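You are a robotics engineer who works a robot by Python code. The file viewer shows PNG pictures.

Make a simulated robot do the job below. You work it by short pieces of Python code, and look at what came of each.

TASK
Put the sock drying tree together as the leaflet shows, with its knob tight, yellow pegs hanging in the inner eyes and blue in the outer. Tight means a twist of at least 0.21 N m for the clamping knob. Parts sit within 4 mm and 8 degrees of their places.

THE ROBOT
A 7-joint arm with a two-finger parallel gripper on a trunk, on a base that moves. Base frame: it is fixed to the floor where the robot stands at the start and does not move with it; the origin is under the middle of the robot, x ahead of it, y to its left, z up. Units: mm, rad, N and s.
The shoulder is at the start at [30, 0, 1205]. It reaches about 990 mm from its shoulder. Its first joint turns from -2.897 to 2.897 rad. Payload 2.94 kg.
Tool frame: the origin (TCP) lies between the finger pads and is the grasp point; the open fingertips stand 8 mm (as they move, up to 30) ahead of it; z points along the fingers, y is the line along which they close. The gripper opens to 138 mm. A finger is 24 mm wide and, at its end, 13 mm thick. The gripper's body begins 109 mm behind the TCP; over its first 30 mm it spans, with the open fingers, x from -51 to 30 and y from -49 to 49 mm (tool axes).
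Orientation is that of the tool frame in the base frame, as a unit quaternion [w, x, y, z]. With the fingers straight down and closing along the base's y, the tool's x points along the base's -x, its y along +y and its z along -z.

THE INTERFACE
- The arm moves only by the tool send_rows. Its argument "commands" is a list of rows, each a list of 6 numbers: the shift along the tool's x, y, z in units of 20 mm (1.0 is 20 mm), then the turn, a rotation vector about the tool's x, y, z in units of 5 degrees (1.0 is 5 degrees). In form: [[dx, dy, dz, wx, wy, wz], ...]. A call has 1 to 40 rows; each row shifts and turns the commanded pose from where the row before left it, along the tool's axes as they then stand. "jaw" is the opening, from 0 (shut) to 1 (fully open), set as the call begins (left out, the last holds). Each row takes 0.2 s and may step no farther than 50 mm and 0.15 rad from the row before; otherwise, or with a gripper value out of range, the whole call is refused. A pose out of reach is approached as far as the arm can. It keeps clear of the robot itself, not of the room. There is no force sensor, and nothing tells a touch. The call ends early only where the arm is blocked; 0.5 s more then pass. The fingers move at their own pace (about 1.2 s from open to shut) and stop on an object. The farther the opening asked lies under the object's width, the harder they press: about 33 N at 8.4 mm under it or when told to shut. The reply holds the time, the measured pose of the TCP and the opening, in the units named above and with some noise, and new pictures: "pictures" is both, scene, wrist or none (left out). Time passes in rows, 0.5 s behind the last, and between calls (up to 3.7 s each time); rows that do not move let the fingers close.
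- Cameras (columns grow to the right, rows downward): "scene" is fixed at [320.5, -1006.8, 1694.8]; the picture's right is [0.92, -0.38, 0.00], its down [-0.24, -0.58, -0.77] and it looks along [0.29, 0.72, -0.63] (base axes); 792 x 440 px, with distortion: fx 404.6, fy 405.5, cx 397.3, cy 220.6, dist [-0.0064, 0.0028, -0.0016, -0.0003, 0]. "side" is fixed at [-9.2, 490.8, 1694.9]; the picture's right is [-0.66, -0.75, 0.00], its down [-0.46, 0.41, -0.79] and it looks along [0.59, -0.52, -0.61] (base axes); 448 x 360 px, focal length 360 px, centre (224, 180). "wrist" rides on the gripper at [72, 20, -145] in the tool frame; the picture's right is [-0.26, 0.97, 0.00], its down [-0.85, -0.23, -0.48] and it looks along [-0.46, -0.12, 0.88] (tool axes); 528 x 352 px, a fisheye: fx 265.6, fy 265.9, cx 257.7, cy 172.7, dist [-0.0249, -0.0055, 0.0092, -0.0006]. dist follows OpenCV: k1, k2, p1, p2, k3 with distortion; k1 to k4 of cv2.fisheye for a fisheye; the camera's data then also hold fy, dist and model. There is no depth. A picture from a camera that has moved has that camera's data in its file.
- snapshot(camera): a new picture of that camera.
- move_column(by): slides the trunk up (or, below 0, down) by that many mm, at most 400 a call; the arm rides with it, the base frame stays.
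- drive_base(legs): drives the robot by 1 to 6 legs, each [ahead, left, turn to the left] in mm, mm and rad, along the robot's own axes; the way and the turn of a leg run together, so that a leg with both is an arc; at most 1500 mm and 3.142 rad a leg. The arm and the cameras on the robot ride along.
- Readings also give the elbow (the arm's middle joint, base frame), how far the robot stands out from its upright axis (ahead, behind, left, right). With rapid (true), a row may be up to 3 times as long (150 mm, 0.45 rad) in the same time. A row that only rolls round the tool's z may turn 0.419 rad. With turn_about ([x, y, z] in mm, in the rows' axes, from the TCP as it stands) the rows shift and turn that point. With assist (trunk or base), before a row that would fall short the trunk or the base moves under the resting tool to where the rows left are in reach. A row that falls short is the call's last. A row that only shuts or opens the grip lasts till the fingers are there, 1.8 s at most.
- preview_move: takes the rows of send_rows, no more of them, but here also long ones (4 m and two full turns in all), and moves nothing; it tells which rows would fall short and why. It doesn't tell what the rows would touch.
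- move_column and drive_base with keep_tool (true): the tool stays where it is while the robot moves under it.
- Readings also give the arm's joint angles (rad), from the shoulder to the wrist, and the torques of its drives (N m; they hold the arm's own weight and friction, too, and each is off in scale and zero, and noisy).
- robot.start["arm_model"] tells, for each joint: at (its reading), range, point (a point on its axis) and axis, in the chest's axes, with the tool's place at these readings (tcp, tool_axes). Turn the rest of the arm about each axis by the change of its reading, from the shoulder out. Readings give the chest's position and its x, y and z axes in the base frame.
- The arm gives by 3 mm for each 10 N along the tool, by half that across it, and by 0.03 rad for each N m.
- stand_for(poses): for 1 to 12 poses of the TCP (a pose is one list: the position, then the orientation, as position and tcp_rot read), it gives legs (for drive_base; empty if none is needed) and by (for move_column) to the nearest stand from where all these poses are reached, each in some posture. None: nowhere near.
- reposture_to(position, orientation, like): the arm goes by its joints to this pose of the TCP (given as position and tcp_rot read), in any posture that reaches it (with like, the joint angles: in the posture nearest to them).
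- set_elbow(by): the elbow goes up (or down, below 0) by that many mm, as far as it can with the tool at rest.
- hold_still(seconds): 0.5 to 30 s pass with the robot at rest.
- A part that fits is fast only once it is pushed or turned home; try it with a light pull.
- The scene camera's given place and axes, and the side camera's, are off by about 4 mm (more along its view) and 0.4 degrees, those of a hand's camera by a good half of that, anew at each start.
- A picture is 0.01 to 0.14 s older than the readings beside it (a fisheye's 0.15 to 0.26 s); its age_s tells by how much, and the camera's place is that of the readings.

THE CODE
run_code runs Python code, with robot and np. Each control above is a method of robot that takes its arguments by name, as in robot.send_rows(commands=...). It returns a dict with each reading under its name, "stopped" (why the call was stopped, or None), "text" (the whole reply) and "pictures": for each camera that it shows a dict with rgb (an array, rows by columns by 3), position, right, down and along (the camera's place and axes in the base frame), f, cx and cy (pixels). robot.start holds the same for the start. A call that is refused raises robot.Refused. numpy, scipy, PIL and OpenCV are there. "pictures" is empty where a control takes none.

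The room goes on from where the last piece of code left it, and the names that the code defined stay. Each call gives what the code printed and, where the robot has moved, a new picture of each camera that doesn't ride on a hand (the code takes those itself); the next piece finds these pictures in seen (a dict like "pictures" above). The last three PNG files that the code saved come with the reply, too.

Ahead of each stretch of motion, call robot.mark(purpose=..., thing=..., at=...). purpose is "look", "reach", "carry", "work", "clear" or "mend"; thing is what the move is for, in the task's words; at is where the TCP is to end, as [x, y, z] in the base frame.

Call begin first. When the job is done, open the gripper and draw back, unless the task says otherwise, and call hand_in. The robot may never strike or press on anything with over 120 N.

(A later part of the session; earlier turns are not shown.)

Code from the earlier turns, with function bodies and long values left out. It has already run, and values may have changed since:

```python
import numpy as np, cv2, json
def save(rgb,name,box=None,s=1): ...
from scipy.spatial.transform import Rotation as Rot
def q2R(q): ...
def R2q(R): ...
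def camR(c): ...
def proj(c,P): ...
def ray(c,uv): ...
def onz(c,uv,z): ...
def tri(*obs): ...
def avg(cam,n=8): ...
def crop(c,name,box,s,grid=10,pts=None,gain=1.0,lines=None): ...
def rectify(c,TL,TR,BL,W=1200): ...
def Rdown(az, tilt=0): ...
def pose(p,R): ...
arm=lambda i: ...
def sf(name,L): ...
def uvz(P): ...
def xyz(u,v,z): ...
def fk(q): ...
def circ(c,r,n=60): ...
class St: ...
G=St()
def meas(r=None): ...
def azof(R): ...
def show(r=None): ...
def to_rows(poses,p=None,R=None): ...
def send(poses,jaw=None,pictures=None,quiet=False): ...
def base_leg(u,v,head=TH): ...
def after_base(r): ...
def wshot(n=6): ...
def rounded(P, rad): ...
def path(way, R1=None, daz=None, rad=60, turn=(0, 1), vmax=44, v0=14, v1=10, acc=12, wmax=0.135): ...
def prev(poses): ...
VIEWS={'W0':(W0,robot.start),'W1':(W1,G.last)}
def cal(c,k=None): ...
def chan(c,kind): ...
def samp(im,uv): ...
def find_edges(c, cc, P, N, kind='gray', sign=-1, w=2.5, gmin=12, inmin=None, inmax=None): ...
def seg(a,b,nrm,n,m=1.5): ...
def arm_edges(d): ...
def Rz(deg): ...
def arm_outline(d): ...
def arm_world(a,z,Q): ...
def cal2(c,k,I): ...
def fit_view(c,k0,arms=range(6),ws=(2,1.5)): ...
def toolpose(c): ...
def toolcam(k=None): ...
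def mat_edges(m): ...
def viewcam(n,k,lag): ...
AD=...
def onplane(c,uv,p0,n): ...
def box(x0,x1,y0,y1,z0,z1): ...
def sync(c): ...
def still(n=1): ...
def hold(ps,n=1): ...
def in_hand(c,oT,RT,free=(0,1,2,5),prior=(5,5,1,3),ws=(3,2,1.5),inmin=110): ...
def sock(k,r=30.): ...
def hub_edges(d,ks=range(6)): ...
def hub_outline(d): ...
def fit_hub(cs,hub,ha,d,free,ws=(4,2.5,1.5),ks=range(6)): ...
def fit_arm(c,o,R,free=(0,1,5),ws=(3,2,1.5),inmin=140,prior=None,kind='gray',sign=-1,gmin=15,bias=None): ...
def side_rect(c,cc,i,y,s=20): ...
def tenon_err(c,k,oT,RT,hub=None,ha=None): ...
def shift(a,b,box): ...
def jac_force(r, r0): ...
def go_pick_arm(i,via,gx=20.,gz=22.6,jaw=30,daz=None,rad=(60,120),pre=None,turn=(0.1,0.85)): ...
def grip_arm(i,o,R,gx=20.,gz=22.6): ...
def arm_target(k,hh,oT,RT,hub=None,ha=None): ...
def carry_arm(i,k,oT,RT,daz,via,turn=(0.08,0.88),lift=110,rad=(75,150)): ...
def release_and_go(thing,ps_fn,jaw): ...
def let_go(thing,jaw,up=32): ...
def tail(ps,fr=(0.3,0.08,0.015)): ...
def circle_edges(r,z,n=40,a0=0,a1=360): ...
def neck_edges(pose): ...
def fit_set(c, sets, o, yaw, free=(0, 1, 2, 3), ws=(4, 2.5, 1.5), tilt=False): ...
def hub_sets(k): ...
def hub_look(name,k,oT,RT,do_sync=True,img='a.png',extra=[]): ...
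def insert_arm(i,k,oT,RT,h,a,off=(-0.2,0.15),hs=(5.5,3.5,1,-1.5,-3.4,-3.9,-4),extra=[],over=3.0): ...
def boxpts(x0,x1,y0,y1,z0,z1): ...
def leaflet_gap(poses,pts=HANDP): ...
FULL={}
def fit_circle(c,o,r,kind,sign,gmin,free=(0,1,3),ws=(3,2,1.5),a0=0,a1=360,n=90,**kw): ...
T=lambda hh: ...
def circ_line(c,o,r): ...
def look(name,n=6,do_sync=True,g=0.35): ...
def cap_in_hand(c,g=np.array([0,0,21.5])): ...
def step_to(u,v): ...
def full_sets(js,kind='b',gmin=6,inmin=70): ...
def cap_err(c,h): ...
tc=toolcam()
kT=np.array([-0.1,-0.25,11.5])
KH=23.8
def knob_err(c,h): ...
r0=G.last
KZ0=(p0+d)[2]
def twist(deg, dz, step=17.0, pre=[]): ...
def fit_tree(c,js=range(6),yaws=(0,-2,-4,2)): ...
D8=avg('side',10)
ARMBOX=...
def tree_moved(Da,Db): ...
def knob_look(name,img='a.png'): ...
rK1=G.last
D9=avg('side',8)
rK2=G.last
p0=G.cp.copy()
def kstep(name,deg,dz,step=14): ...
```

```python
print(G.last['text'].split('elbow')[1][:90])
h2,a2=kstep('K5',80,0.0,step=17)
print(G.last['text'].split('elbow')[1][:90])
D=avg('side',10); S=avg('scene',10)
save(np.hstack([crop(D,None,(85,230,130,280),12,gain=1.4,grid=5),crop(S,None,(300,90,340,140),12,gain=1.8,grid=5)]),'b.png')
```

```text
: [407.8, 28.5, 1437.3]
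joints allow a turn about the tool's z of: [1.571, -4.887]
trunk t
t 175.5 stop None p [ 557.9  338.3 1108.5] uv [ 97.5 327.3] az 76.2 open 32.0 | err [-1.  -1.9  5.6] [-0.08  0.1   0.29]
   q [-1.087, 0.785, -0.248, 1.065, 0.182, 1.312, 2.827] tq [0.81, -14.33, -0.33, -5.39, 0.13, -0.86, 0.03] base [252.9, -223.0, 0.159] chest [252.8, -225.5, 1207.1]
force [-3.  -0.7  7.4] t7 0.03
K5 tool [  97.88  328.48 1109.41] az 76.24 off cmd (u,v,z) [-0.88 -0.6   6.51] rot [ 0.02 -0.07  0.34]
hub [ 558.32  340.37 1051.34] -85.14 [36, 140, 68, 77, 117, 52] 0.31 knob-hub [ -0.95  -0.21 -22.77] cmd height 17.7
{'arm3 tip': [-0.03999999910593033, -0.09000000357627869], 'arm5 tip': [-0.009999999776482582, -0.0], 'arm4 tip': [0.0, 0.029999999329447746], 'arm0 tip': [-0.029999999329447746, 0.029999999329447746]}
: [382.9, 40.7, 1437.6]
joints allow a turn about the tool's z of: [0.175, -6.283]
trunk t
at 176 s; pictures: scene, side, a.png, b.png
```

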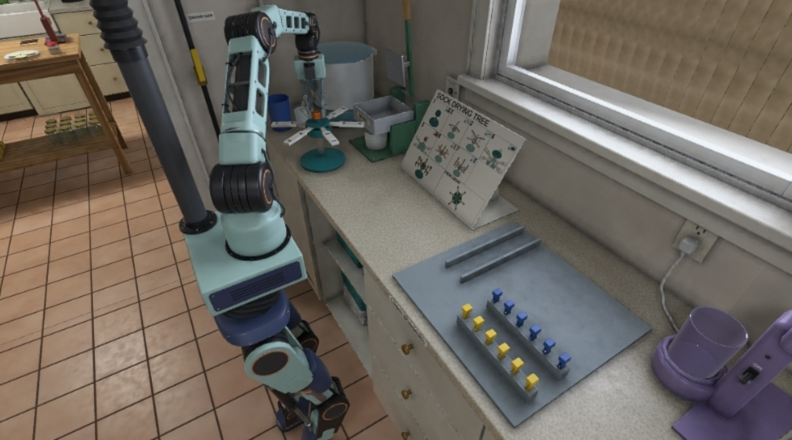

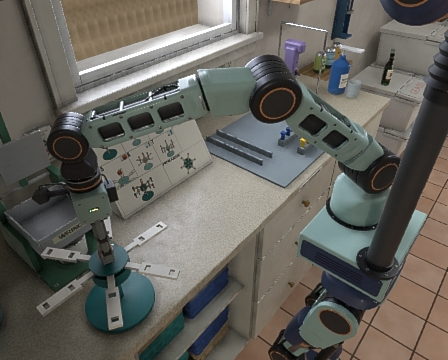

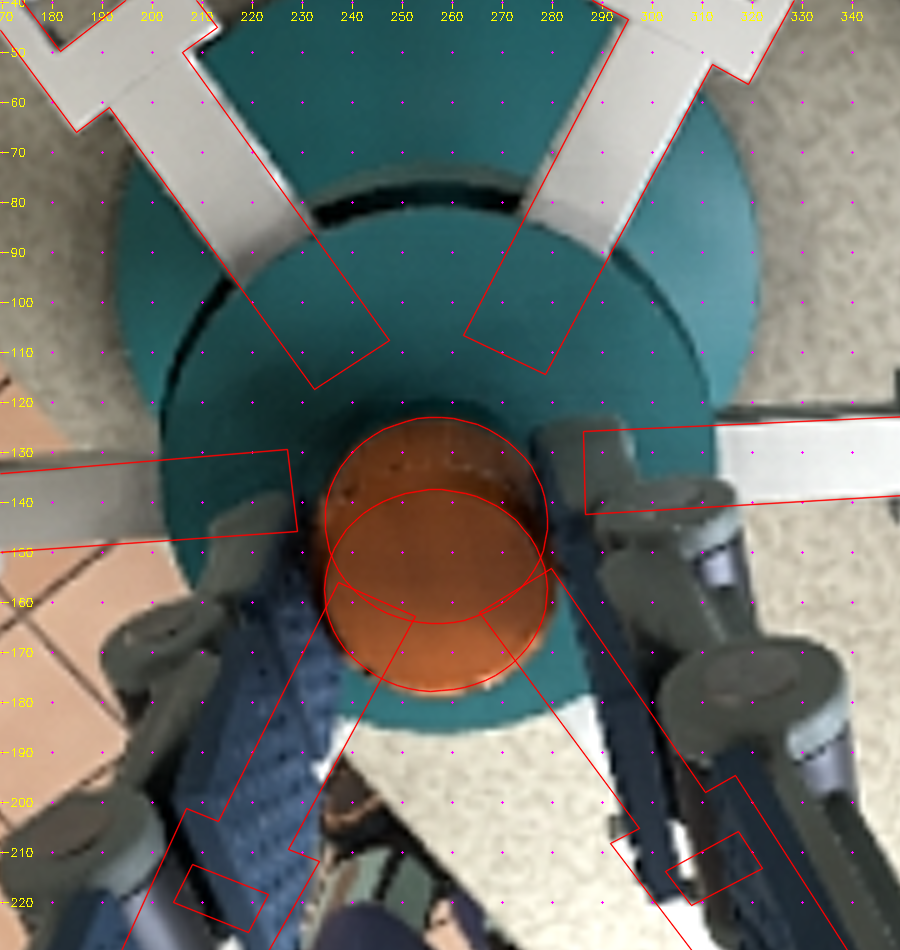

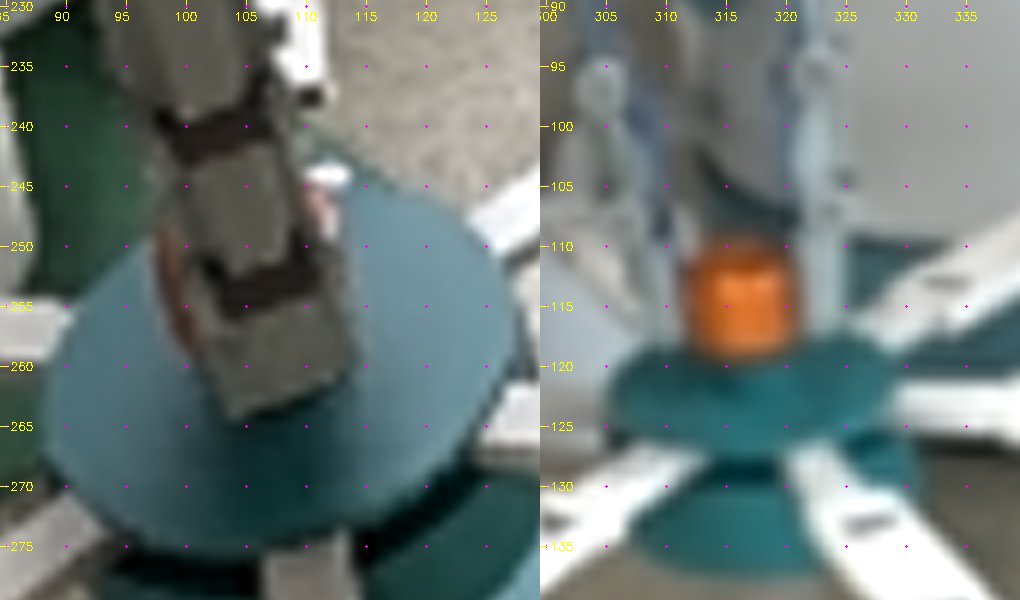

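```python
def roll(deg,dz=0.,step=22.):
    n=int(np.ceil(abs(deg)/step))+1; w=np.ones(n); w[0]=w[-1]=0.5; f=np.cumsum(w)/w.sum()
    return [(G.cp+[0,0,-dz*x],G.cR@Rot.from_euler('z',deg*x,degrees=True).as_matrix()) for x in f]
def regrip(back,unload):
    robot.mark(purpose='work',thing='knob: new grip for the next turn',at=(G.cp+[0,0,unload]).tolist())
    send([(G.cp+[0,0,unload*0.7],G.cR),(G.cp+[0,0,unload],G.cR)],quiet=True)
    send(still(1)+tail(roll(-back),(0.3,0.05)),jaw=46)
regrip(342,4.8)
c=look('K6',do_sync=False); h2,a2,n,e=fit_tree(c); p,R=toolpose(c); print('stud axis in tool',(R.T@(h2-p)).round(2),a2)
crop(c,'a.png',(170,40,350,230),5,gain=1.6); print(G.last['text'].split('elbow')[1][:90])
D=avg('side',10); tree_moved(D9,D)
```

```text
t 180.7 stop None p [ 559.2  336.8 1107.7] uv [ 98.6 325.6] az 57.9 open 45.8 | err [ 0.3 -3.4  0. ] [-0.01  0.01 -0.01]
   q [-0.543, 0.923, 0.89, 1.065, -0.677, 1.424, -2.698] tq [0.78, -18.8, 5.34, -7.2, -0.2, 0.01, 0.02] base [252.9, -223.0, 0.159] chest [254.7, -224.4, 1206.3]
K6 tool [  98.64  328.15 1108.11] az 58.00 off cmd (u,v,z) [-0.13 -0.93  0.41] rot [ 0.01 -0.17  0.09]
stud axis in tool [-0.37 -0.23 57.7 ] -81.03248168457095
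: [496.2, -5.3, 1406.8]
joints allow a turn about the tool's z of: [6.283, -0.349]
trunk t
{'arm3 tip': [-0.019999999552965164, -0.0], 'arm5 tip': [0.07999999821186066, 0.10999999940395355], 'arm4 tip': [-0.05000000074505806, -0.03999999910593033], 'arm0 tip': [-0.03999999910593033, -0.009999999776482582]}
at 181 s; pictures: scene, side, a.png
```

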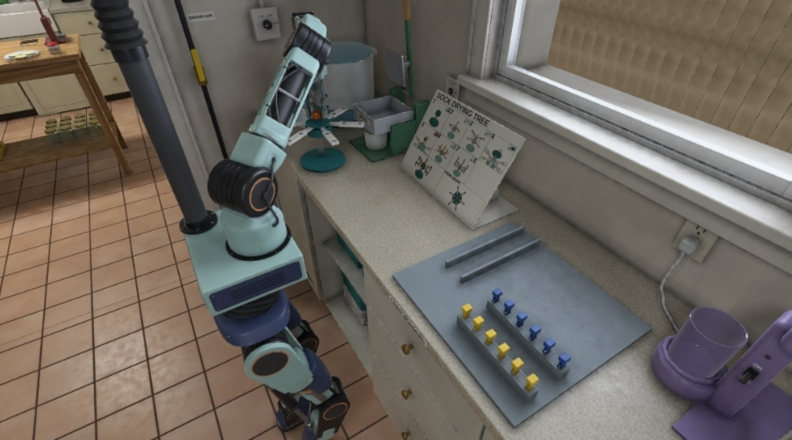

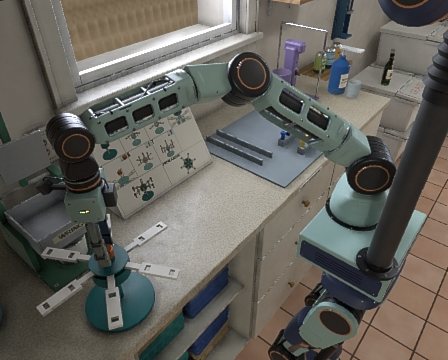

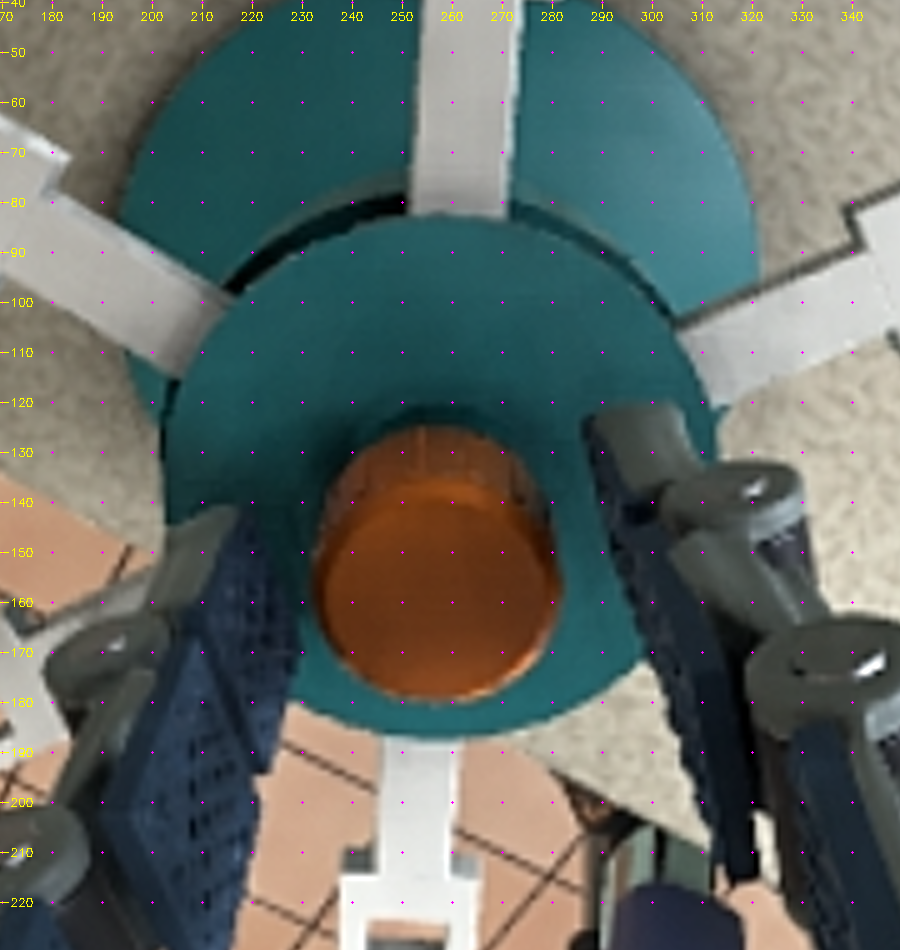

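```python
robot.mark(purpose='work',thing='knob: screw it tight',at=(G.cp+[0,0,-2]).tolist())
send([(G.cp+G.cR@[-0.3,-0.1,0],G.cR)]+[(G.cp+G.cR@[-0.3,-0.1,0],G.cR)],jaw=28.6); rG=G.last
kT=np.array([0,0,10.6]); TURN=135.
def kturn(name,deg,dz,step=19):
    global TURN
    send(tail(roll(deg,dz,step),(0.2,)),quiet=True); TURN+=deg; r=G.last
    c=avg('wrist',4); VIEWS[name]=(c,{k:v for k,v in r.items() if k!='pictures'}); p,R=toolpose(c)
    h2,a2,n,e=fit_tree(c,yaws=(0,-2,-4,-6)); D=avg('side',6)
    mv=np.array([shift(D9,D,b)[0] for b in ARMBOX.values()])
    print('turn',TURN,'q7',r['joint angles'][6],'t7',r['joint torques'][6],'yaw lag',round((azof(meas(r)[1])-azof(G.cR)+180)%360-180,2),'tool-hub',(R.T@(h2-p)).round(2),'tips',mv.round(2).tolist(),'open',r['opening'])
    return r['joint torques'][6],np.abs(mv).max()
for i in range(6):
    t7,mv=kturn('K7_%d'%i,57,0.25+(1.5 if i==0 else 0))
    if t7>0.16 or mv>0.8: break
crop(VIEWS['K7_%d'%i][0],'a.png',(170,40,350,230),5,gain=1.6)
```

```text
t 181.7 stop None p [ 559.1  336.9 1107.7] uv [ 98.5 325.7] az 58.1 open 31.2 | err [ 0.5 -3.1  0. ] [-0.01  0.01  0.15]
   q [-0.543, 0.923, 0.89, 1.065, -0.679, 1.424, -2.7] tq [0.72, -19.3, 5.05, -7.02, -0.31, -0.02, 0.04] base [252.9, -223.0, 0.159] chest [254.6, -224.3, 1206.3]
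turn 192.0 q7 -1.758 t7 0.03 yaw lag -0.22 tool-hub [-3.600e-01  4.000e-02  5.736e+01] tips [[-0.009999999776482582, -0.019999999552965164], [0.09000000357627869, 0.09000000357627869], [-0.009999999776482582, -0.0], [-0.019999999552965164, -0.009999999776482582]] open 31.2
turn 249.0 q7 -0.84 t7 0.07 yaw lag -0.11 tool-hub [-0.43 -0.19 57.34] tips [[-0.009999999776482582, -0.019999999552965164], [0.05999999865889549, 0.07000000029802322], [-0.029999999329447746, 0.03999999910593033], [-0.029999999329447746, 0.009999999776482582]] open 31.2
turn 306.0 q7 0.073 t7 0.09 yaw lag 0.25 tool-hub [-0.38 -0.17 57.14] tips [[-0.019999999552965164, -0.029999999329447746], [0.019999999552965164, 0.019999999552965164], [-0.009999999776482582, -0.029999999329447746], [-0.019999999552965164, 0.029999999329447746]] open 31.2
turn 363.0 q7 0.99 t7 0.09 yaw lag 0.19 tool-hub [-0.42 -0.37 56.57] tips [[-0.019999999552965164, -0.05999999865889549], [-0.029999999329447746, -0.019999999552965164], [-0.009999999776482582, 0.029999999329447746], [-0.009999999776482582, 0.019999999552965164]] open 31.2
turn 420.0 q7 1.918 t7 0.04 yaw lag 0.17 tool-hub [-0.5  -0.15 56.68] tips [[-0.05000000074505806, -0.03999999910593033], [-0.029999999329447746, -0.0], [-0.05000000074505806, 0.07000000029802322], [-0.009999999776482582, 0.029999999329447746]] open 31.2
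turn 477.0 q7 2.84 t7 0.06 yaw lag 0.04 tool-hub [-7.000e-02 -2.000e-02  5.565e+01] tips [[-0.05999999865889549, -0.07000000029802322], [-0.009999999776482582, -0.009999999776482582], [0.009999999776482582, 0.009999999776482582], [-0.009999999776482582, 0.019999999552965164]] open 31.2
at 189 s; pictures: scene, side, a.png
```

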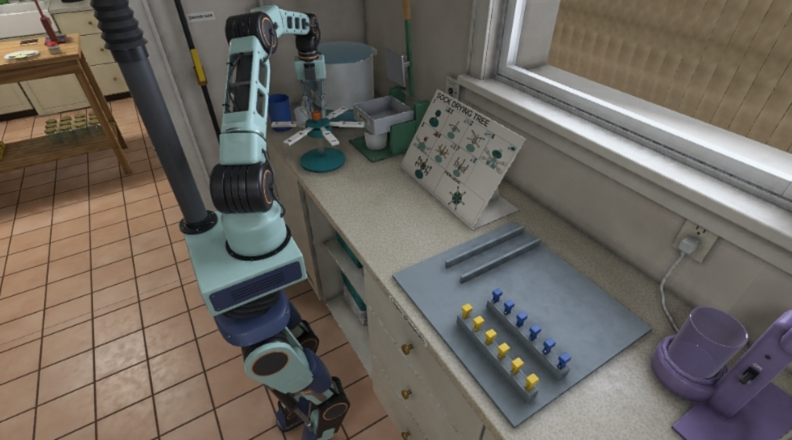

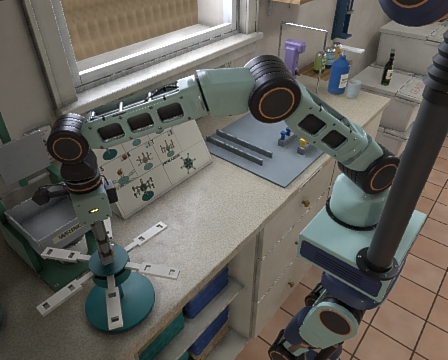

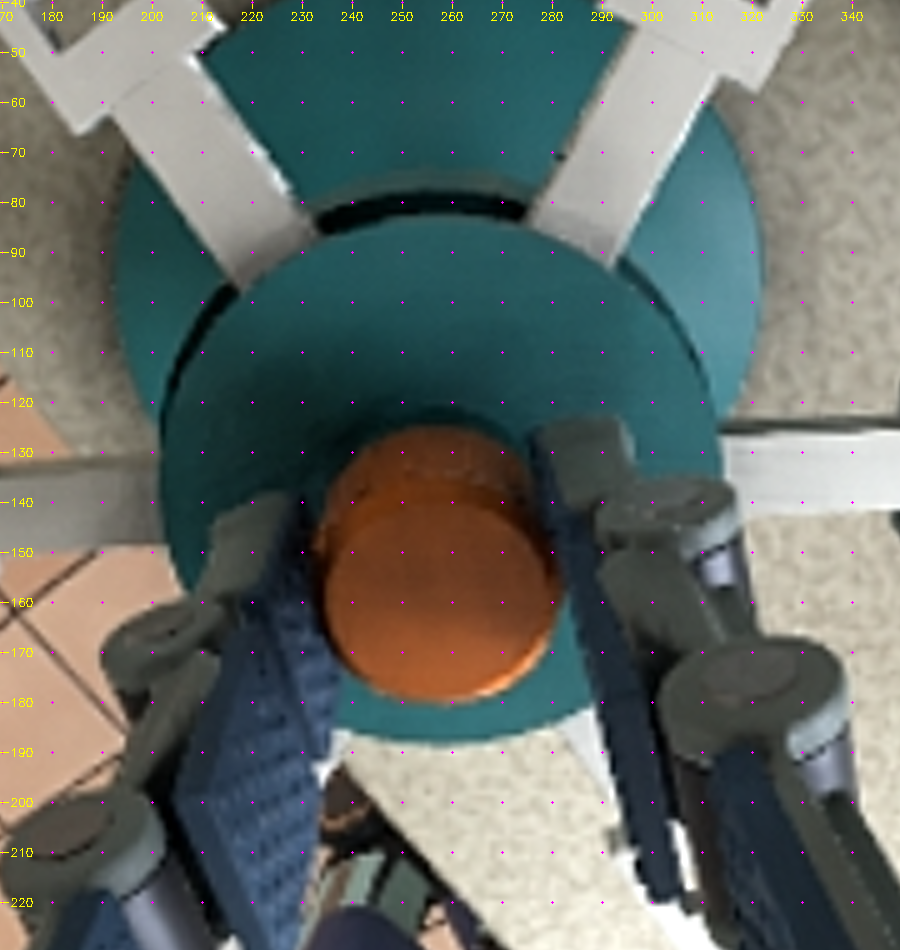

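```python
ims=[]
for nm in ['K3','K4','K5','K6']+['K7_%d'%i for i in range(6)]:
    c=VIEWS[nm][0]; p,R=toolpose(c); h2,a2,n,e=fit_tree(c,yaws=(0,-2,-4,2)); ax=R.T@(h2-p)
    yt2,n,e=fit_circle(c,p+R@[0,-0.1,10.6],14.15,'or',-1,3,n=60,ws=(2.5,1.5,1.2),free=(0,1),a0=azof(R)+110,a1=azof(R)+250); kt=R.T@(yt2[:3]-p)
    ztop=10.6+(kt[0]-ax[0])/0.45
    print(nm,'axis',ax.round(2),'top centre',kt.round(2),n,'top above hub %.2f'%(ax[2]-ztop))
    ims.append(crop(c,None,(230,115,285,145),5,gain=2.0,grid=0))
save(np.vstack([np.hstack(ims[:5]),np.hstack(ims[5:])]),'a.png')
```

```text
K3 axis [ 0.73 -0.08 58.72] top centre [-0.43 -0.14 10.6 ] 60 top above hub 50.69
K4 axis [ 7.00e-01 -1.00e-02  5.85e+01] top centre [-0.69 -0.18 10.6 ] 59 top above hub 50.99
K5 axis [ 8.500e-01 -4.000e-02  5.807e+01] top centre [-0.59  0.1  10.6 ] 60 top above hub 50.68
K6 axis [-0.37 -0.23 57.7 ] top centre [-1.7   0.62 10.6 ] 53 top above hub 50.06
K7_0 axis [-3.600e-01  4.000e-02  5.736e+01] top centre [-1.6   0.14 10.6 ] 60 top above hub 49.52
K7_1 axis [-0.43 -0.19 57.34] top centre [-1.54  0.07 10.59] 60 top above hub 49.19
K7_2 axis [-0.38 -0.17 57.14] top centre [-1.83  0.12 10.59] 60 top above hub 49.78
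K7_3 axis [-0.42 -0.37 56.57] top centre [-1.94  0.18 10.6 ] 52 top above hub 49.36
K7_4 axis [-0.5  -0.15 56.68] top centre [-1.99 -0.69 10.6 ] 50 top above hub 49.39
K7_5 axis [-7.000e-02 -2.000e-02  5.565e+01] top centre [-1.83 -0.54 10.6 ] 47 top above hub 48.96
at 189 s; pictures: a.png
```

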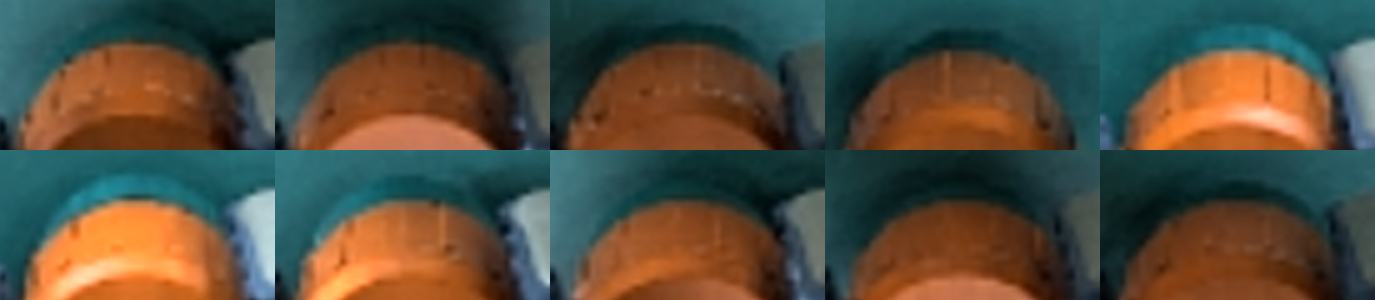

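```python
robot.mark(purpose='work',thing='knob: new grip for the next turn',at=(G.cp+[0,0,1.2]).tolist())
send(still(1)+tail(roll(-342,-1.2),(0.2,)),jaw=46)
c=look('K8',do_sync=False); h2,a2,n,e=fit_tree(c,yaws=(0,2,4,6)); p,R=toolpose(c); ax=R.T@(h2-p); print('stud axis in tool',ax.round(2),a2)
assert np.abs(ax[:2]).max()<1.5
robot.mark(purpose='work',thing='knob: screw it tight',at=(G.cp+[0,0,-2]).tolist())
send(still(1),jaw=27.6)
for i in range(6):
    t7,mv=kturn('K9_%d'%i,57,0.25+(1.0 if i==0 else 0))
    if t7>0.16 or mv>0.8: break
crop(VIEWS['K9_%d'%i][0],'a.png',(170,40,350,230),5,gain=1.6)
```

```text
t 193.7 stop None p [ 558.7  338.7 1107.6] uv [ 98.4 327.6] az 58.0 open 46.1 | err [ 0.1 -1.3  1.7] [-0.15 -0.2   0.09]
   q [-0.536, 0.929, 0.906, 1.072, -0.693, 1.424, -2.691] tq [0.31, -19.73, 5.2, -6.88, -0.13, -0.07, -0.01] base [252.9, -223.0, 0.159] chest [253.3, -224.0, 1204.6]
K8 tool [  97.14  328.65 1107.19] az 58.09 off cmd (u,v,z) [-1.35 -0.27  1.3 ] rot [-0.04 -0.23  0.19]
stud axis in tool [-0.07 -0.7  56.55] -82.8384028782174
t 194.2 stop None p [ 558.4  338.9 1107.6] uv [ 98.1 327.8] az 58.2 open 32.1 | err [-0.2 -1.1  1.7] [-0.15 -0.2   0.25]
   q [-0.536, 0.929, 0.906, 1.072, -0.693, 1.424, -2.693] tq [0.89, -19.49, 5.13, -6.65, -0.22, -0.14, 0.0] base [252.9, -222.9, 0.159] chest [253.2, -224.0, 1204.6]
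turn 534.0 q7 -1.765 t7 0.07 yaw lag -0.22 tool-hub [ 0.09 -0.1  55.99] tips [[-0.009999999776482582, -0.029999999329447746], [0.07000000029802322, 0.05999999865889549], [-0.019999999552965164, 0.0], [-0.019999999552965164, -0.0]] open 32.1
turn 591.0 q7 -0.826 t7 0.04 yaw lag -0.21 tool-hub [ 4.000e-02 -1.600e-01  5.618e+01] tips [[-0.009999999776482582, -0.03999999910593033], [0.029999999329447746, 0.07000000029802322], [-0.019999999552965164, 0.03999999910593033], [-0.0, 0.029999999329447746]] open 32.1
turn 648.0 q7 0.086 t7 0.06 yaw lag 0.09 tool-hub [ 0.1  -0.1  56.06] tips [[-0.009999999776482582, -0.029999999329447746], [0.029999999329447746, 0.009999999776482582], [-0.019999999552965164, -0.05000000074505806], [-0.0, 0.009999999776482582]] open 32.1
turn 705.0 q7 0.997 t7 0.07 yaw lag 0.19 tool-hub [-0.06 -0.29 55.52] tips [[-0.019999999552965164, -0.05999999865889549], [-0.019999999552965164, -0.009999999776482582], [-0.009999999776482582, 0.009999999776482582], [-0.019999999552965164, 0.009999999776482582]] open 32.1
turn 762.0 q7 1.913 t7 0.03 yaw lag 0.32 tool-hub [-0.19 -0.22 55.8 ] tips [[-0.029999999329447746, -0.03999999910593033], [-0.0, -0.009999999776482582], [-0.05000000074505806, 0.09000000357627869], [-0.019999999552965164, 0.009999999776482582]] open 32.1
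turn 819.0 q7 2.833 t7 0.06 yaw lag 0.13 tool-hub [ 6.000e-02 -1.000e-02  5.498e+01] tips [[-0.03999999910593033, -0.09000000357627869], [-0.0, -0.019999999552965164], [0.019999999552965164, 0.029999999329447746], [-0.019999999552965164, 0.009999999776482582]] open 32.1
at 202 s; pictures: scene, side, a.png
```

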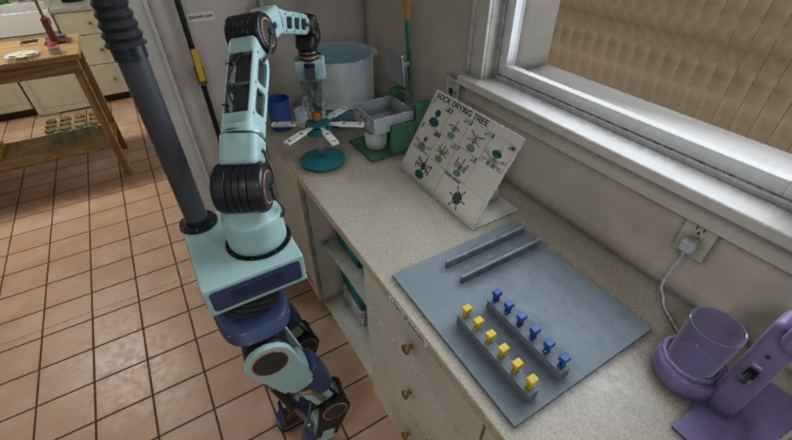

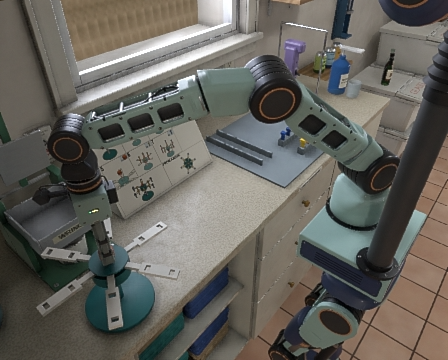

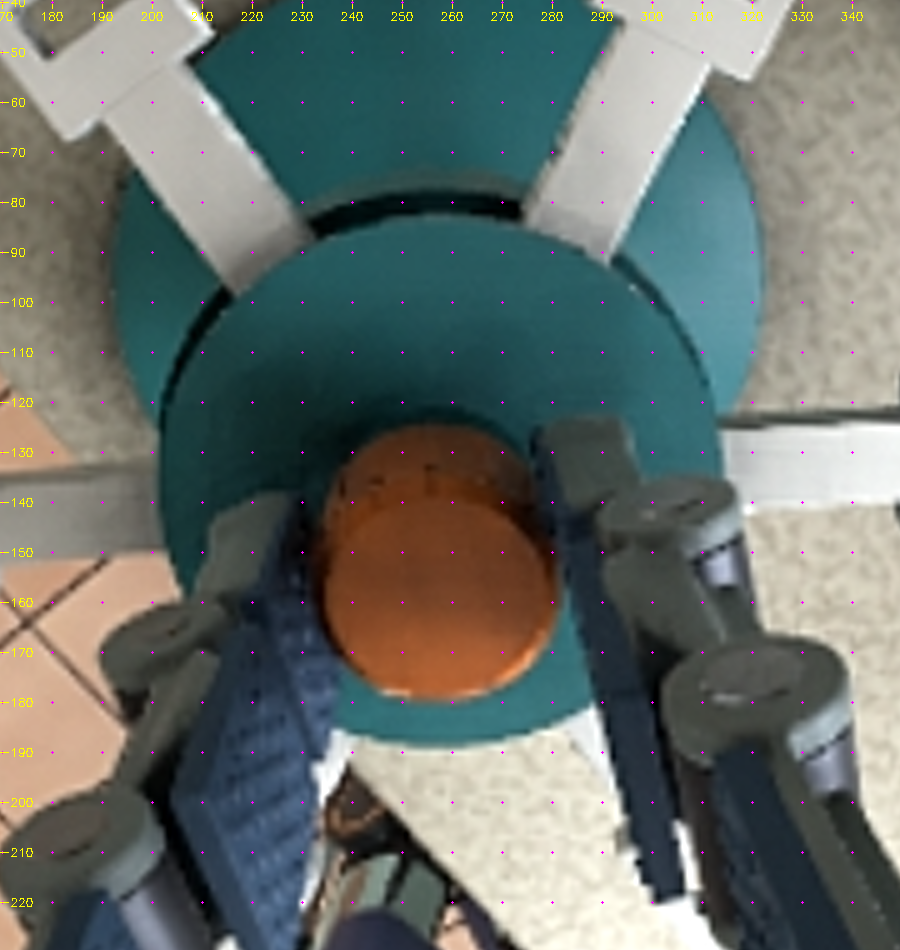

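```python
def knob_height(nm,c=None):
    c=c or VIEWS[nm][0]; p,R=toolpose(c); h2,a2,n,e=fit_tree(c,yaws=(0,-2,-4,2,4)); az=azof(R)
    yd,nd,ed=fit_circle(c,h2+[0,0,11],43.3,'gray',0,2,free=(0,1,2),inmax=110,n=160,ws=(2,1.5,1.2))
    yf,nf,ef=fit_circle(c,h2+[0,0,48],14.6,'r',-1,4,n=30,ws=(2.5,1.5,1.2),free=(2,),a0=az+160,a1=az+230)
    yb,nb,eb=fit_circle(c,h2+[0,0,24],16,'r',-1,3,n=30,ws=(2.5,1.5,1.2),free=(2,),a0=az-20,a1=az+50)
    print('%-5s az %6.1f tool-hub %.2f | disc %s | knob far edge z %.2f (%d) foot z %.2f (%d)'%(nm,az,p[2]-h2[2],(R.T@(yd[:3]-h2)).round(2),yf[2]-h2[2],nf,yb[2]-h2[2],nb))
for nm in ['Km','K1','K2','K3','K4','K5','K6']+['K7_%d'%i for i in range(6)]+['K8']+['K9_%d'%i for i in range(6)]: knob_height(nm)
save(np.hstack([crop(VIEWS[nm][0],None,(232,108,282,190),9,gain=2.0,grid=5) for nm in ('K5','K7_5','K9_5')]),'a.png')
```

```text
Km    az   60.7 tool-hub 66.58 | disc [ -0.41   0.61 -10.31] | knob far edge z 50.12 (2) foot z 30.06 (30)
K1    az  -58.8 tool-hub 63.14 | disc [  0.59   0.33 -10.42] | knob far edge z 51.19 (21) foot z 29.08 (30)
K2    az -148.8 tool-hub 58.74 | disc [  0.15  -0.64 -10.43] | knob far edge z 49.45 (30) foot z 26.59 (30)
K3    az -148.9 tool-hub 58.72 | disc [  0.13  -0.68 -10.33] | knob far edge z 49.46 (30) foot z 26.45 (30)
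K4    az  156.2 tool-hub 58.50 | disc [ -0.25  -0.34 -10.75] | knob far edge z 49.23 (30) foot z 25.64 (30)
K5    az   76.2 tool-hub 58.07 | disc [ -0.57   0.64 -10.63] | knob far edge z 49.33 (30) foot z 26.19 (30)
K6    az   58.0 tool-hub 57.70 | disc [ -0.43   0.59 -10.37] | knob far edge z 49.33 (30) foot z 25.82 (30)
K7_0  az    0.9 tool-hub 57.36 | disc [  0.28   0.71 -10.2 ] | knob far edge z 48.54 (30) foot z 25.25 (30)
K7_1  az  -56.1 tool-hub 57.34 | disc [  0.57   0.37 -10.27] | knob far edge z 48.57 (30) foot z 25.66 (30)
K7_2  az -112.9 tool-hub 57.15 | disc [  0.56  -0.37 -10.65] | knob far edge z 49.07 (30) foot z 25.61 (30)
K7_3  az -169.9 tool-hub 56.57 | disc [  0.26  -0.38 -10.75] | knob far edge z 48.27 (30) foot z 24.83 (30)
K7_4  az  133.2 tool-hub 56.69 | disc [ -0.33  -0.19 -10.93] | knob far edge z 48.16 (30) foot z 24.32 (30)
K7_5  az   75.8 tool-hub 55.65 | disc [ -0.6    0.44 -10.22] | knob far edge z 47.81 (30) foot z 24.55 (30)
K8    az   58.1 tool-hub 56.55 | disc [ -0.41   0.51 -10.43] | knob far edge z 48.18 (30) foot z 24.77 (30)
K9_0  az    0.8 tool-hub 55.99 | disc [ 0.27  0.69 -9.86] | knob far edge z 47.61 (30) foot z 24.24 (30)
K9_1  az  -56.3 tool-hub 56.18 | disc [  0.63   0.29 -10.23] | knob far edge z 47.61 (30) foot z 25.07 (30)
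K9_2  az -113.0 tool-hub 56.05 | disc [  0.54  -0.52 -10.67] | knob far edge z 47.96 (30) foot z 24.35 (30)
K9_3  az -169.8 tool-hub 55.52 | disc [  0.13  -0.5  -10.32] | knob far edge z 46.84 (30) foot z 23.55 (30)
K9_4  az  133.2 tool-hub 55.80 | disc [ -0.48  -0.23 -10.68] | knob far edge z 47.09 (30) foot z 23.36 (30)
K9_5  az   76.0 tool-hub 54.98 | disc [ -0.52   0.5  -10.48] | knob far edge z 46.61 (30) foot z 23.20 (30)
at 202 s; pictures: a.png
```

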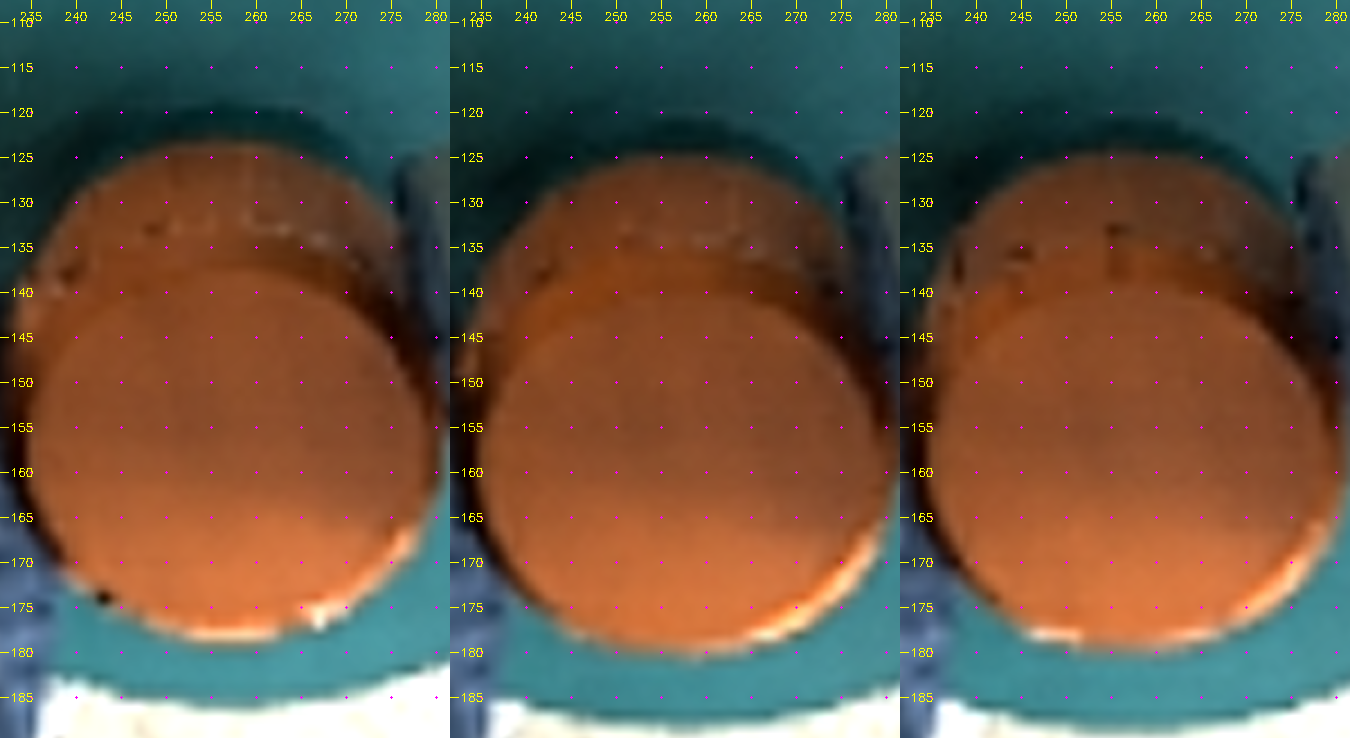

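```python
def stroke(tag,n=5,deg=68.4,jaw=27.6):
    robot.mark(purpose='work',thing='knob: new grip for the next turn',at=(G.cp+[0,0,1.0]).tolist())
    send(still(1)+tail(roll(-342,-1.0),(0.2,)),jaw=46,quiet=True)
    c=look(tag,do_sync=False); h2,a2,n_,e=fit_tree(c,yaws=(0,2,4,6)); p,R=toolpose(c); ax=R.T@(h2-p); print('stud axis in tool',ax.round(2),round(a2,2))
    assert np.abs(ax[:2]).max()<1.5
    robot.mark(purpose='work',thing='knob: screw it tight',at=(G.cp+[0,0,-2]).tolist())
    send(still(1),jaw=jaw,quiet=True)
    for i in range(n):
        t7,mv=kturn('%s_%d'%(tag,i),deg,0.24+(1.0 if i==0 else 0))
        if t7>0.15 or mv>0.8: break
    knob_height('%s_%d'%(tag,i)); crop(VIEWS['%s_%d'%(tag,i)][0],'a.png',(170,40,350,230),5,gain=1.6)
stroke('K10')
```

```text
K10 tool [  98.11  328.78 1107.93] az 58.20 off cmd (u,v,z) [-0.38 -0.13  3.53] rot [-0.09 -0.13  0.3 ]
stud axis in tool [-1.000e-02 -5.600e-01  5.584e+01] -82.75
turn 887.4 q7 -1.567 t7 0.06 yaw lag -0.17 tool-hub [-1.100e-01 -5.000e-02  5.581e+01] tips [[-0.019999999552965164, -0.05000000074505806], [0.07000000029802322, 0.07999999821186066], [-0.03999999910593033, 0.0], [-0.009999999776482582, -0.009999999776482582]] open 31.5
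turn 955.8 q7 -0.466 t7 0.05 yaw lag -0.23 tool-hub [-0.07 -0.14 55.59] tips [[-0.0, -0.05000000074505806], [0.019999999552965164, 0.03999999910593033], [0.029999999329447746, 0.0], [-0.009999999776482582, 0.009999999776482582]] open 31.5
turn 1024.2 q7 0.628 t7 0.06 yaw lag 0.18 tool-hub [-0.1  -0.17 55.18] tips [[-0.009999999776482582, -0.05000000074505806], [0.009999999776482582, 0.0], [-0.029999999329447746, 0.0], [-0.019999999552965164, 0.009999999776482582]] open 31.5
turn 1092.6000000000001 q7 1.723 t7 0.04 yaw lag 0.31 tool-hub [-0.14  0.12 54.85] tips [[-0.05000000074505806, -0.05000000074505806], [-0.019999999552965164, -0.029999999329447746], [-0.05000000074505806, 0.07999999821186066], [-0.019999999552965164, 0.009999999776482582]] open 31.5
turn 1161.0000000000002 q7 2.822 t7 0.07 yaw lag 0.29 tool-hub [ 5.000e-02 -5.000e-02  5.431e+01] tips [[-0.03999999910593033, -0.09000000357627869], [-0.019999999552965164, -0.009999999776482582], [0.029999999329447746, 0.019999999552965164], [-0.029999999329447746, 0.029999999329447746]] open 31.5
K10_4 az   76.1 tool-hub 54.31 | disc [ -0.58   0.55 -10.55] | knob far edge z 45.17 (29) foot z 22.29 (30)
at 215 s; pictures: scene, side, a.png
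```

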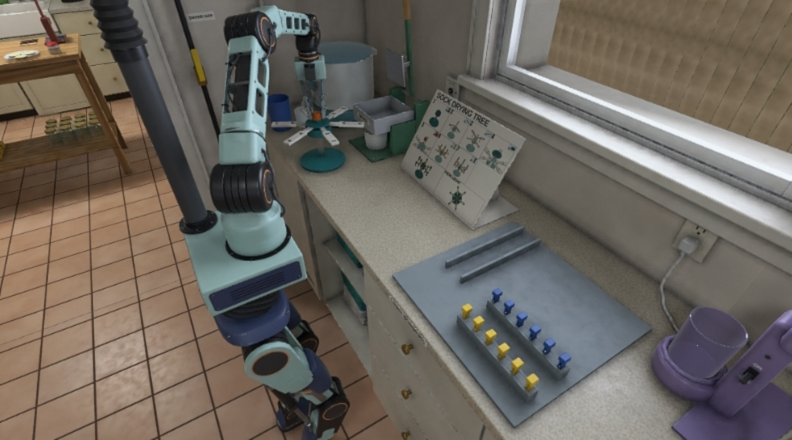

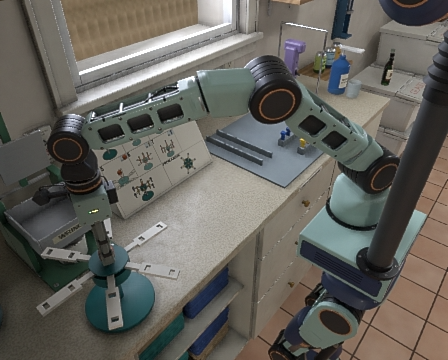

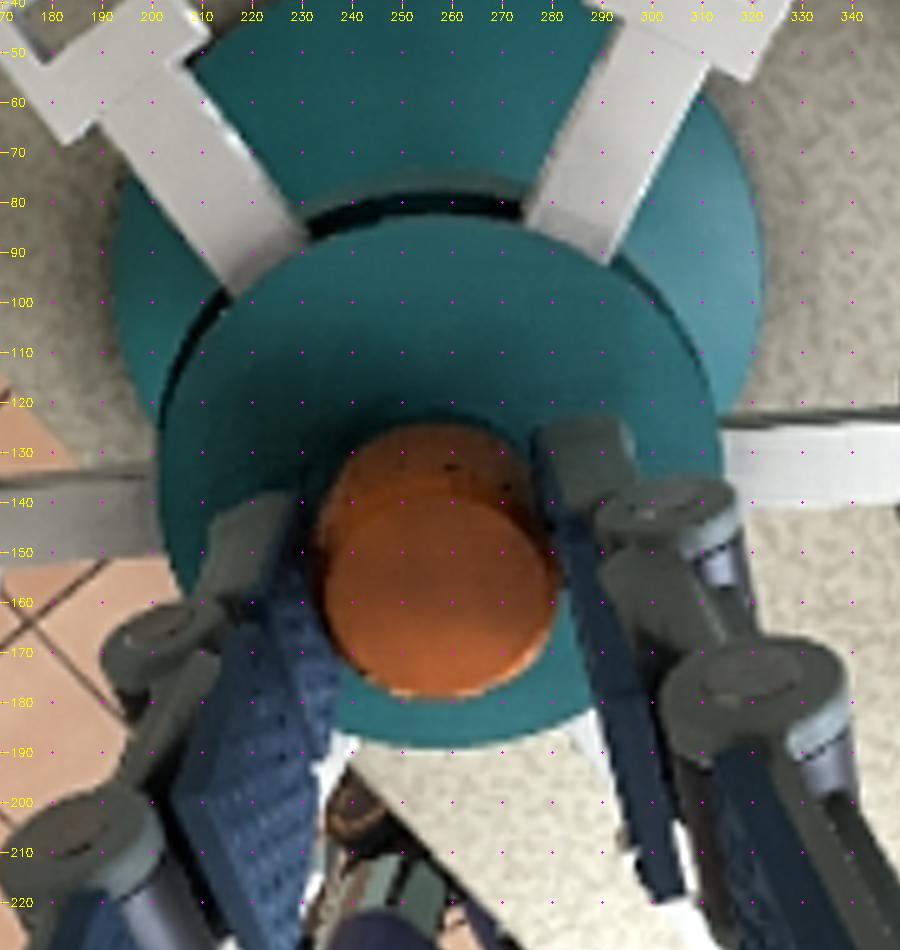

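```python
stroke('K11',n=6,deg=57)
```

```text
K11 tool [  99.83  327.61 1106.72] az 58.34 off cmd (u,v,z) [ 1.34 -1.3   3.52] rot [-0.23 -0.39  0.44]
stud axis in tool [-0.21 -1.11 54.15] -82.75
turn 1218.0000000000002 q7 -1.765 t7 0.04 yaw lag 0.36 tool-hub [-0.28 -0.18 54.17] tips [[-0.019999999552965164, -0.029999999329447746], [0.05999999865889549, 0.05999999865889549], [-0.029999999329447746, -0.019999999552965164], [-0.029999999329447746, -0.029999999329447746]] open 31.3
turn 1275.0000000000002 q7 -0.845 t7 0.06 yaw lag 0.25 tool-hub [-0.24 -0.24 53.75] tips [[-0.1599999964237213, -0.3100000023841858], [-0.029999999329447746, -0.20000000298023224], [-0.09000000357627869, -0.23999999463558197], [-0.07999999821186066, -0.25]] open 31.3
Traceback (most recent call last):
  File "code83", line 2, in <module>
    stroke('K11',n=6,deg=57)
    ~~~~~~^^^^^^^^^^^^^^^^^^
  File "code82", line 10, in stroke
    t7,mv=kturn('%s_%d'%(tag,i),deg,0.24+(1.0 if i==0 else 0))
          ~~~~~^^^^^^^^^^^^^^^^^^^^^^^^^^^^^^^^^^^^^^^^^^^^^^^
  File "code78", line 10, in kturn
    mv=np.array([shift(D9,D,b)[0] for b in ARMBOX.values()])
                 ~~~~~^^^^^^^^
  File "code28", line 6, in shift
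    cc_,M=cv2.findTransformECC(A[y0:y1,x0:x1].copy(),B[y0:y1,x0:x1].copy(),M,cv2.MOTION_TRANSLATION,(3,100,1e-6),None,1); return M[:,2].round(2),round(cc_,3)
          ~~~~~~~~~~~~~~~~~~~~^^^^^^^^^^^^^^^^^^^^^^^^^^^^^^^^^^^^^^^^^^^^^^^^^^^^^^^^^^^^^^^^^^^^^^^^^^^^^^^^^^^^^^^^^^
cv2.error: OpenCV(4.12.0) /io/opencv/modules/video/src/ecc.cpp:589: error: (-7:Iterations do not converge) The algorithm stopped before its convergence. The correlation is going to be minimized. Images may be uncorrelated or non-overlapped in function 'findTransformECC'
at 224 s; pictures: scene, side
```

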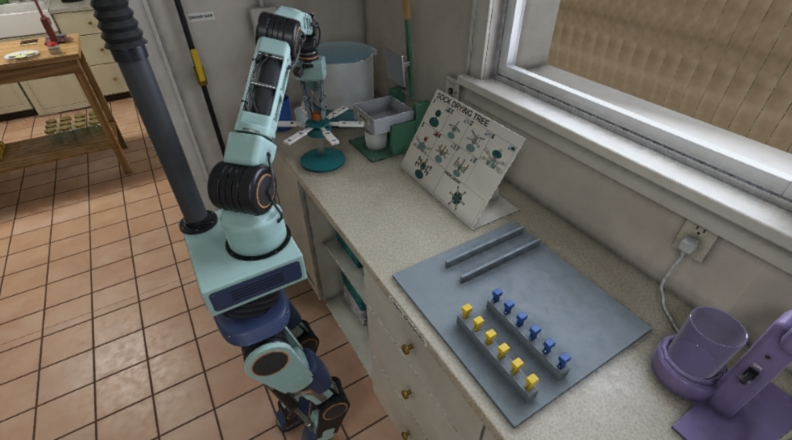

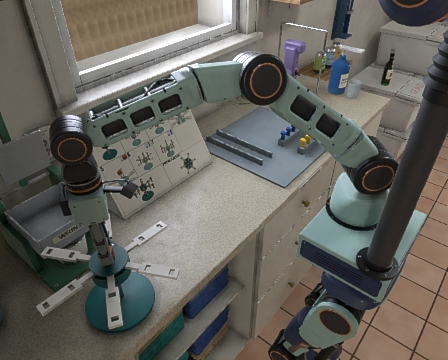

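```python
show(); print(TURN)
_shift=shift
def shift(a,b,box):
    try: return _shift(a,b,box)
    except cv2.error: return np.array([np.nan,np.nan]),0
D=avg('side',10); tree_moved(D9,D); print('base',shift(D9,D,(80,295,160,338)))
knob_height('K11_2'); c=VIEWS['K11_2'][0]; print(fit_tree(c,yaws=(0,-2,-4,-6)))
crop(c,'a.png',(170,40,350,230),5,gain=1.6)
save(np.hstack([crop(x,None,(25,200,190,340),4,gain=1.2,grid=10) for x in (D9,D)]),'b.png')
```

```text
t 224.0 stop None p [ 558.4  339.3 1105.5] uv [ 98.2 328.2] az -112.7 open 31.3 | err [-0.2 -0.7  4. ] [-0.17  0.05  0.35]
   q [-0.787, 0.796, 0.335, 1.072, -0.248, 1.311, 0.073] tq [0.62, -18.93, 2.22, -7.44, 0.13, -0.17, 0.1] base [252.9, -222.9, 0.159] chest [253.2, -224.2, 1204.8]
1332.0000000000002
{'arm3 tip': [-0.28999999165534973, -0.49000000953674316], 'arm5 tip': [nan, nan], 'arm4 tip': [-0.18000000715255737, -0.6200000047683716], 'arm0 tip': [-0.17000000178813934, -0.25999999046325684]}
base (array([-0.11, -0.45], dtype=float32), 0.975)
K11_2 az -112.9 tool-hub 52.90 | disc [ 0.5  -0.6  -9.08] | knob far edge z 44.75 (30) foot z 20.88 (30)
(array([ 559.14307323,  338.41794406, 1052.02160084]), np.float64(-84.56689441430588), [120, 115, 85, 49, 120, 68], 0.31532359381512665)
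at 224 s; pictures: a.png, b.png
```

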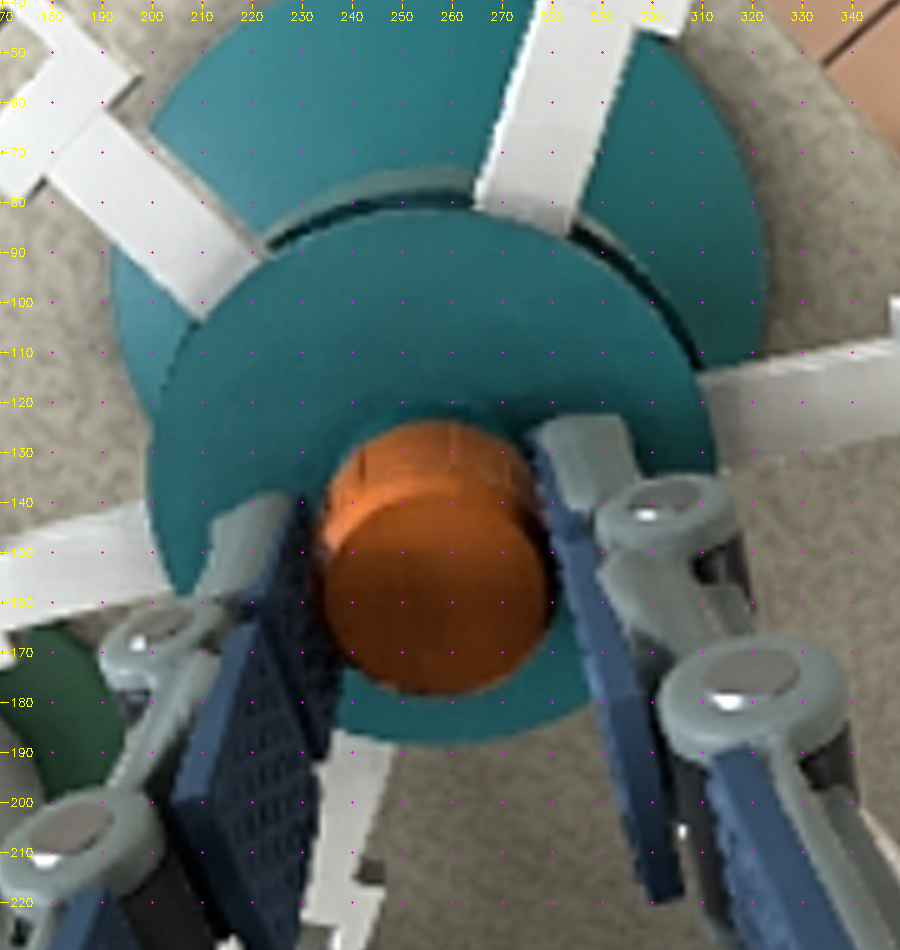

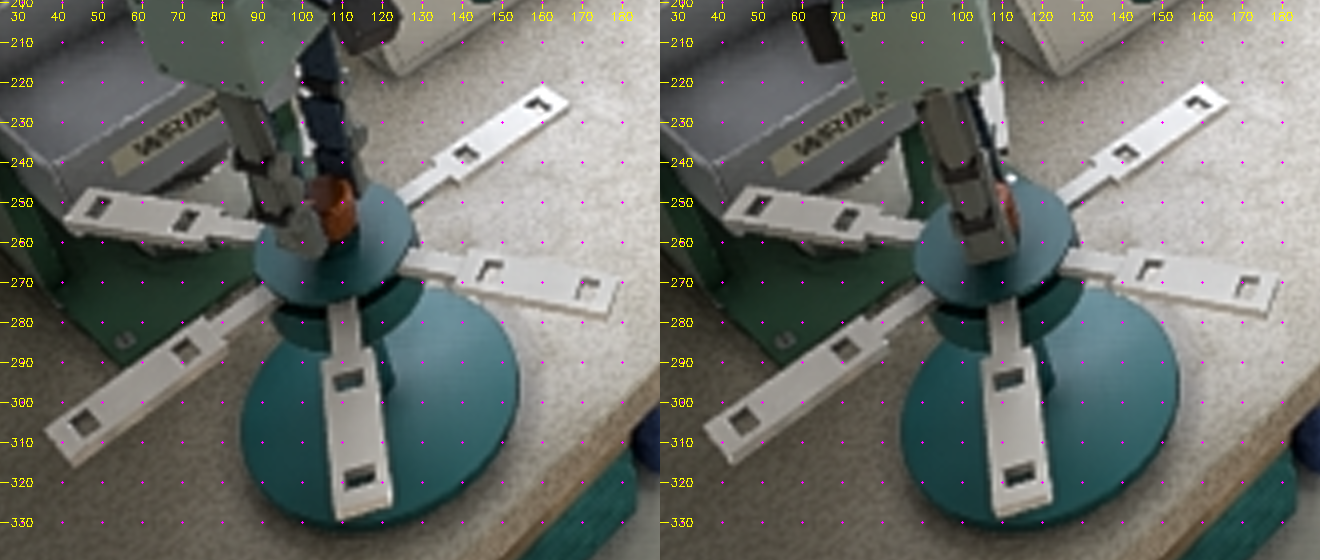

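```python
D9=D; ARMBOX={'arm3 tip':(32,290,62,320),'arm4 tip':(103,305,128,334),'arm2 tip':(38,243,66,262)}
for i in range(6):
    t7,mv=kturn('K12_%d'%i,24,0.05,step=12)
    if t7>0.30 or not(mv<0.9): break
crop(VIEWS['K12_%d'%i][0],'a.png',(170,40,350,230),5,gain=1.6)
```

```text
turn 1356.0000000000002 q7 0.456 t7 0.02 yaw lag 0.53 tool-hub [ 0.34 -0.18 52.34] tips [[-0.009999999776482582, -0.12999999523162842], [-0.10999999940395355, -0.07000000029802322], [-0.019999999552965164, -0.11999999731779099]] open 31.3
turn 1380.0000000000002 q7 0.859 t7 0.02 yaw lag 0.21 tool-hub [ 0.15 -0.31 52.8 ] tips [[0.0, -0.3199999928474426], [-0.1599999964237213, -0.17000000178813934], [0.009999999776482582, -0.1899999976158142]] open 31.3
turn 1404.0000000000002 q7 1.237 t7 0.14 yaw lag 0.51 tool-hub [ 0.36 -0.21 52.19] tips [[-0.029999999329447746, -0.30000001192092896], [-0.20000000298023224, -0.17000000178813934], [-0.10999999940395355, -0.2199999988079071]] open 31.3
turn 1428.0000000000002 q7 1.616 t7 0.27 yaw lag 0.97 tool-hub [ 0.24 -0.09 52.08] tips [[-0.019999999552965164, -0.3499999940395355], [-0.1899999976158142, -0.18000000715255737], [-0.10000000149011612, -0.2199999988079071]] open 31.3
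turn 1452.0000000000002 q7 2.012 t7 0.16 yaw lag 0.38 tool-hub [ 0.44 -0.23 52.21] tips [[-0.03999999910593033, -0.3799999952316284], [-0.17000000178813934, -0.1599999964237213], [-0.07000000029802322, -0.27000001072883606]] open 31.9
turn 1476.0000000000002 q7 2.393 t7 0.17 yaw lag 0.58 tool-hub [-6.000e-02  1.000e-02  5.211e+01] tips [[-0.029999999329447746, -0.3700000047683716], [-0.1899999976158142, -0.10999999940395355], [-0.09000000357627869, -0.2800000011920929]] open 31.9
at 230 s; pictures: scene, side, a.png
```

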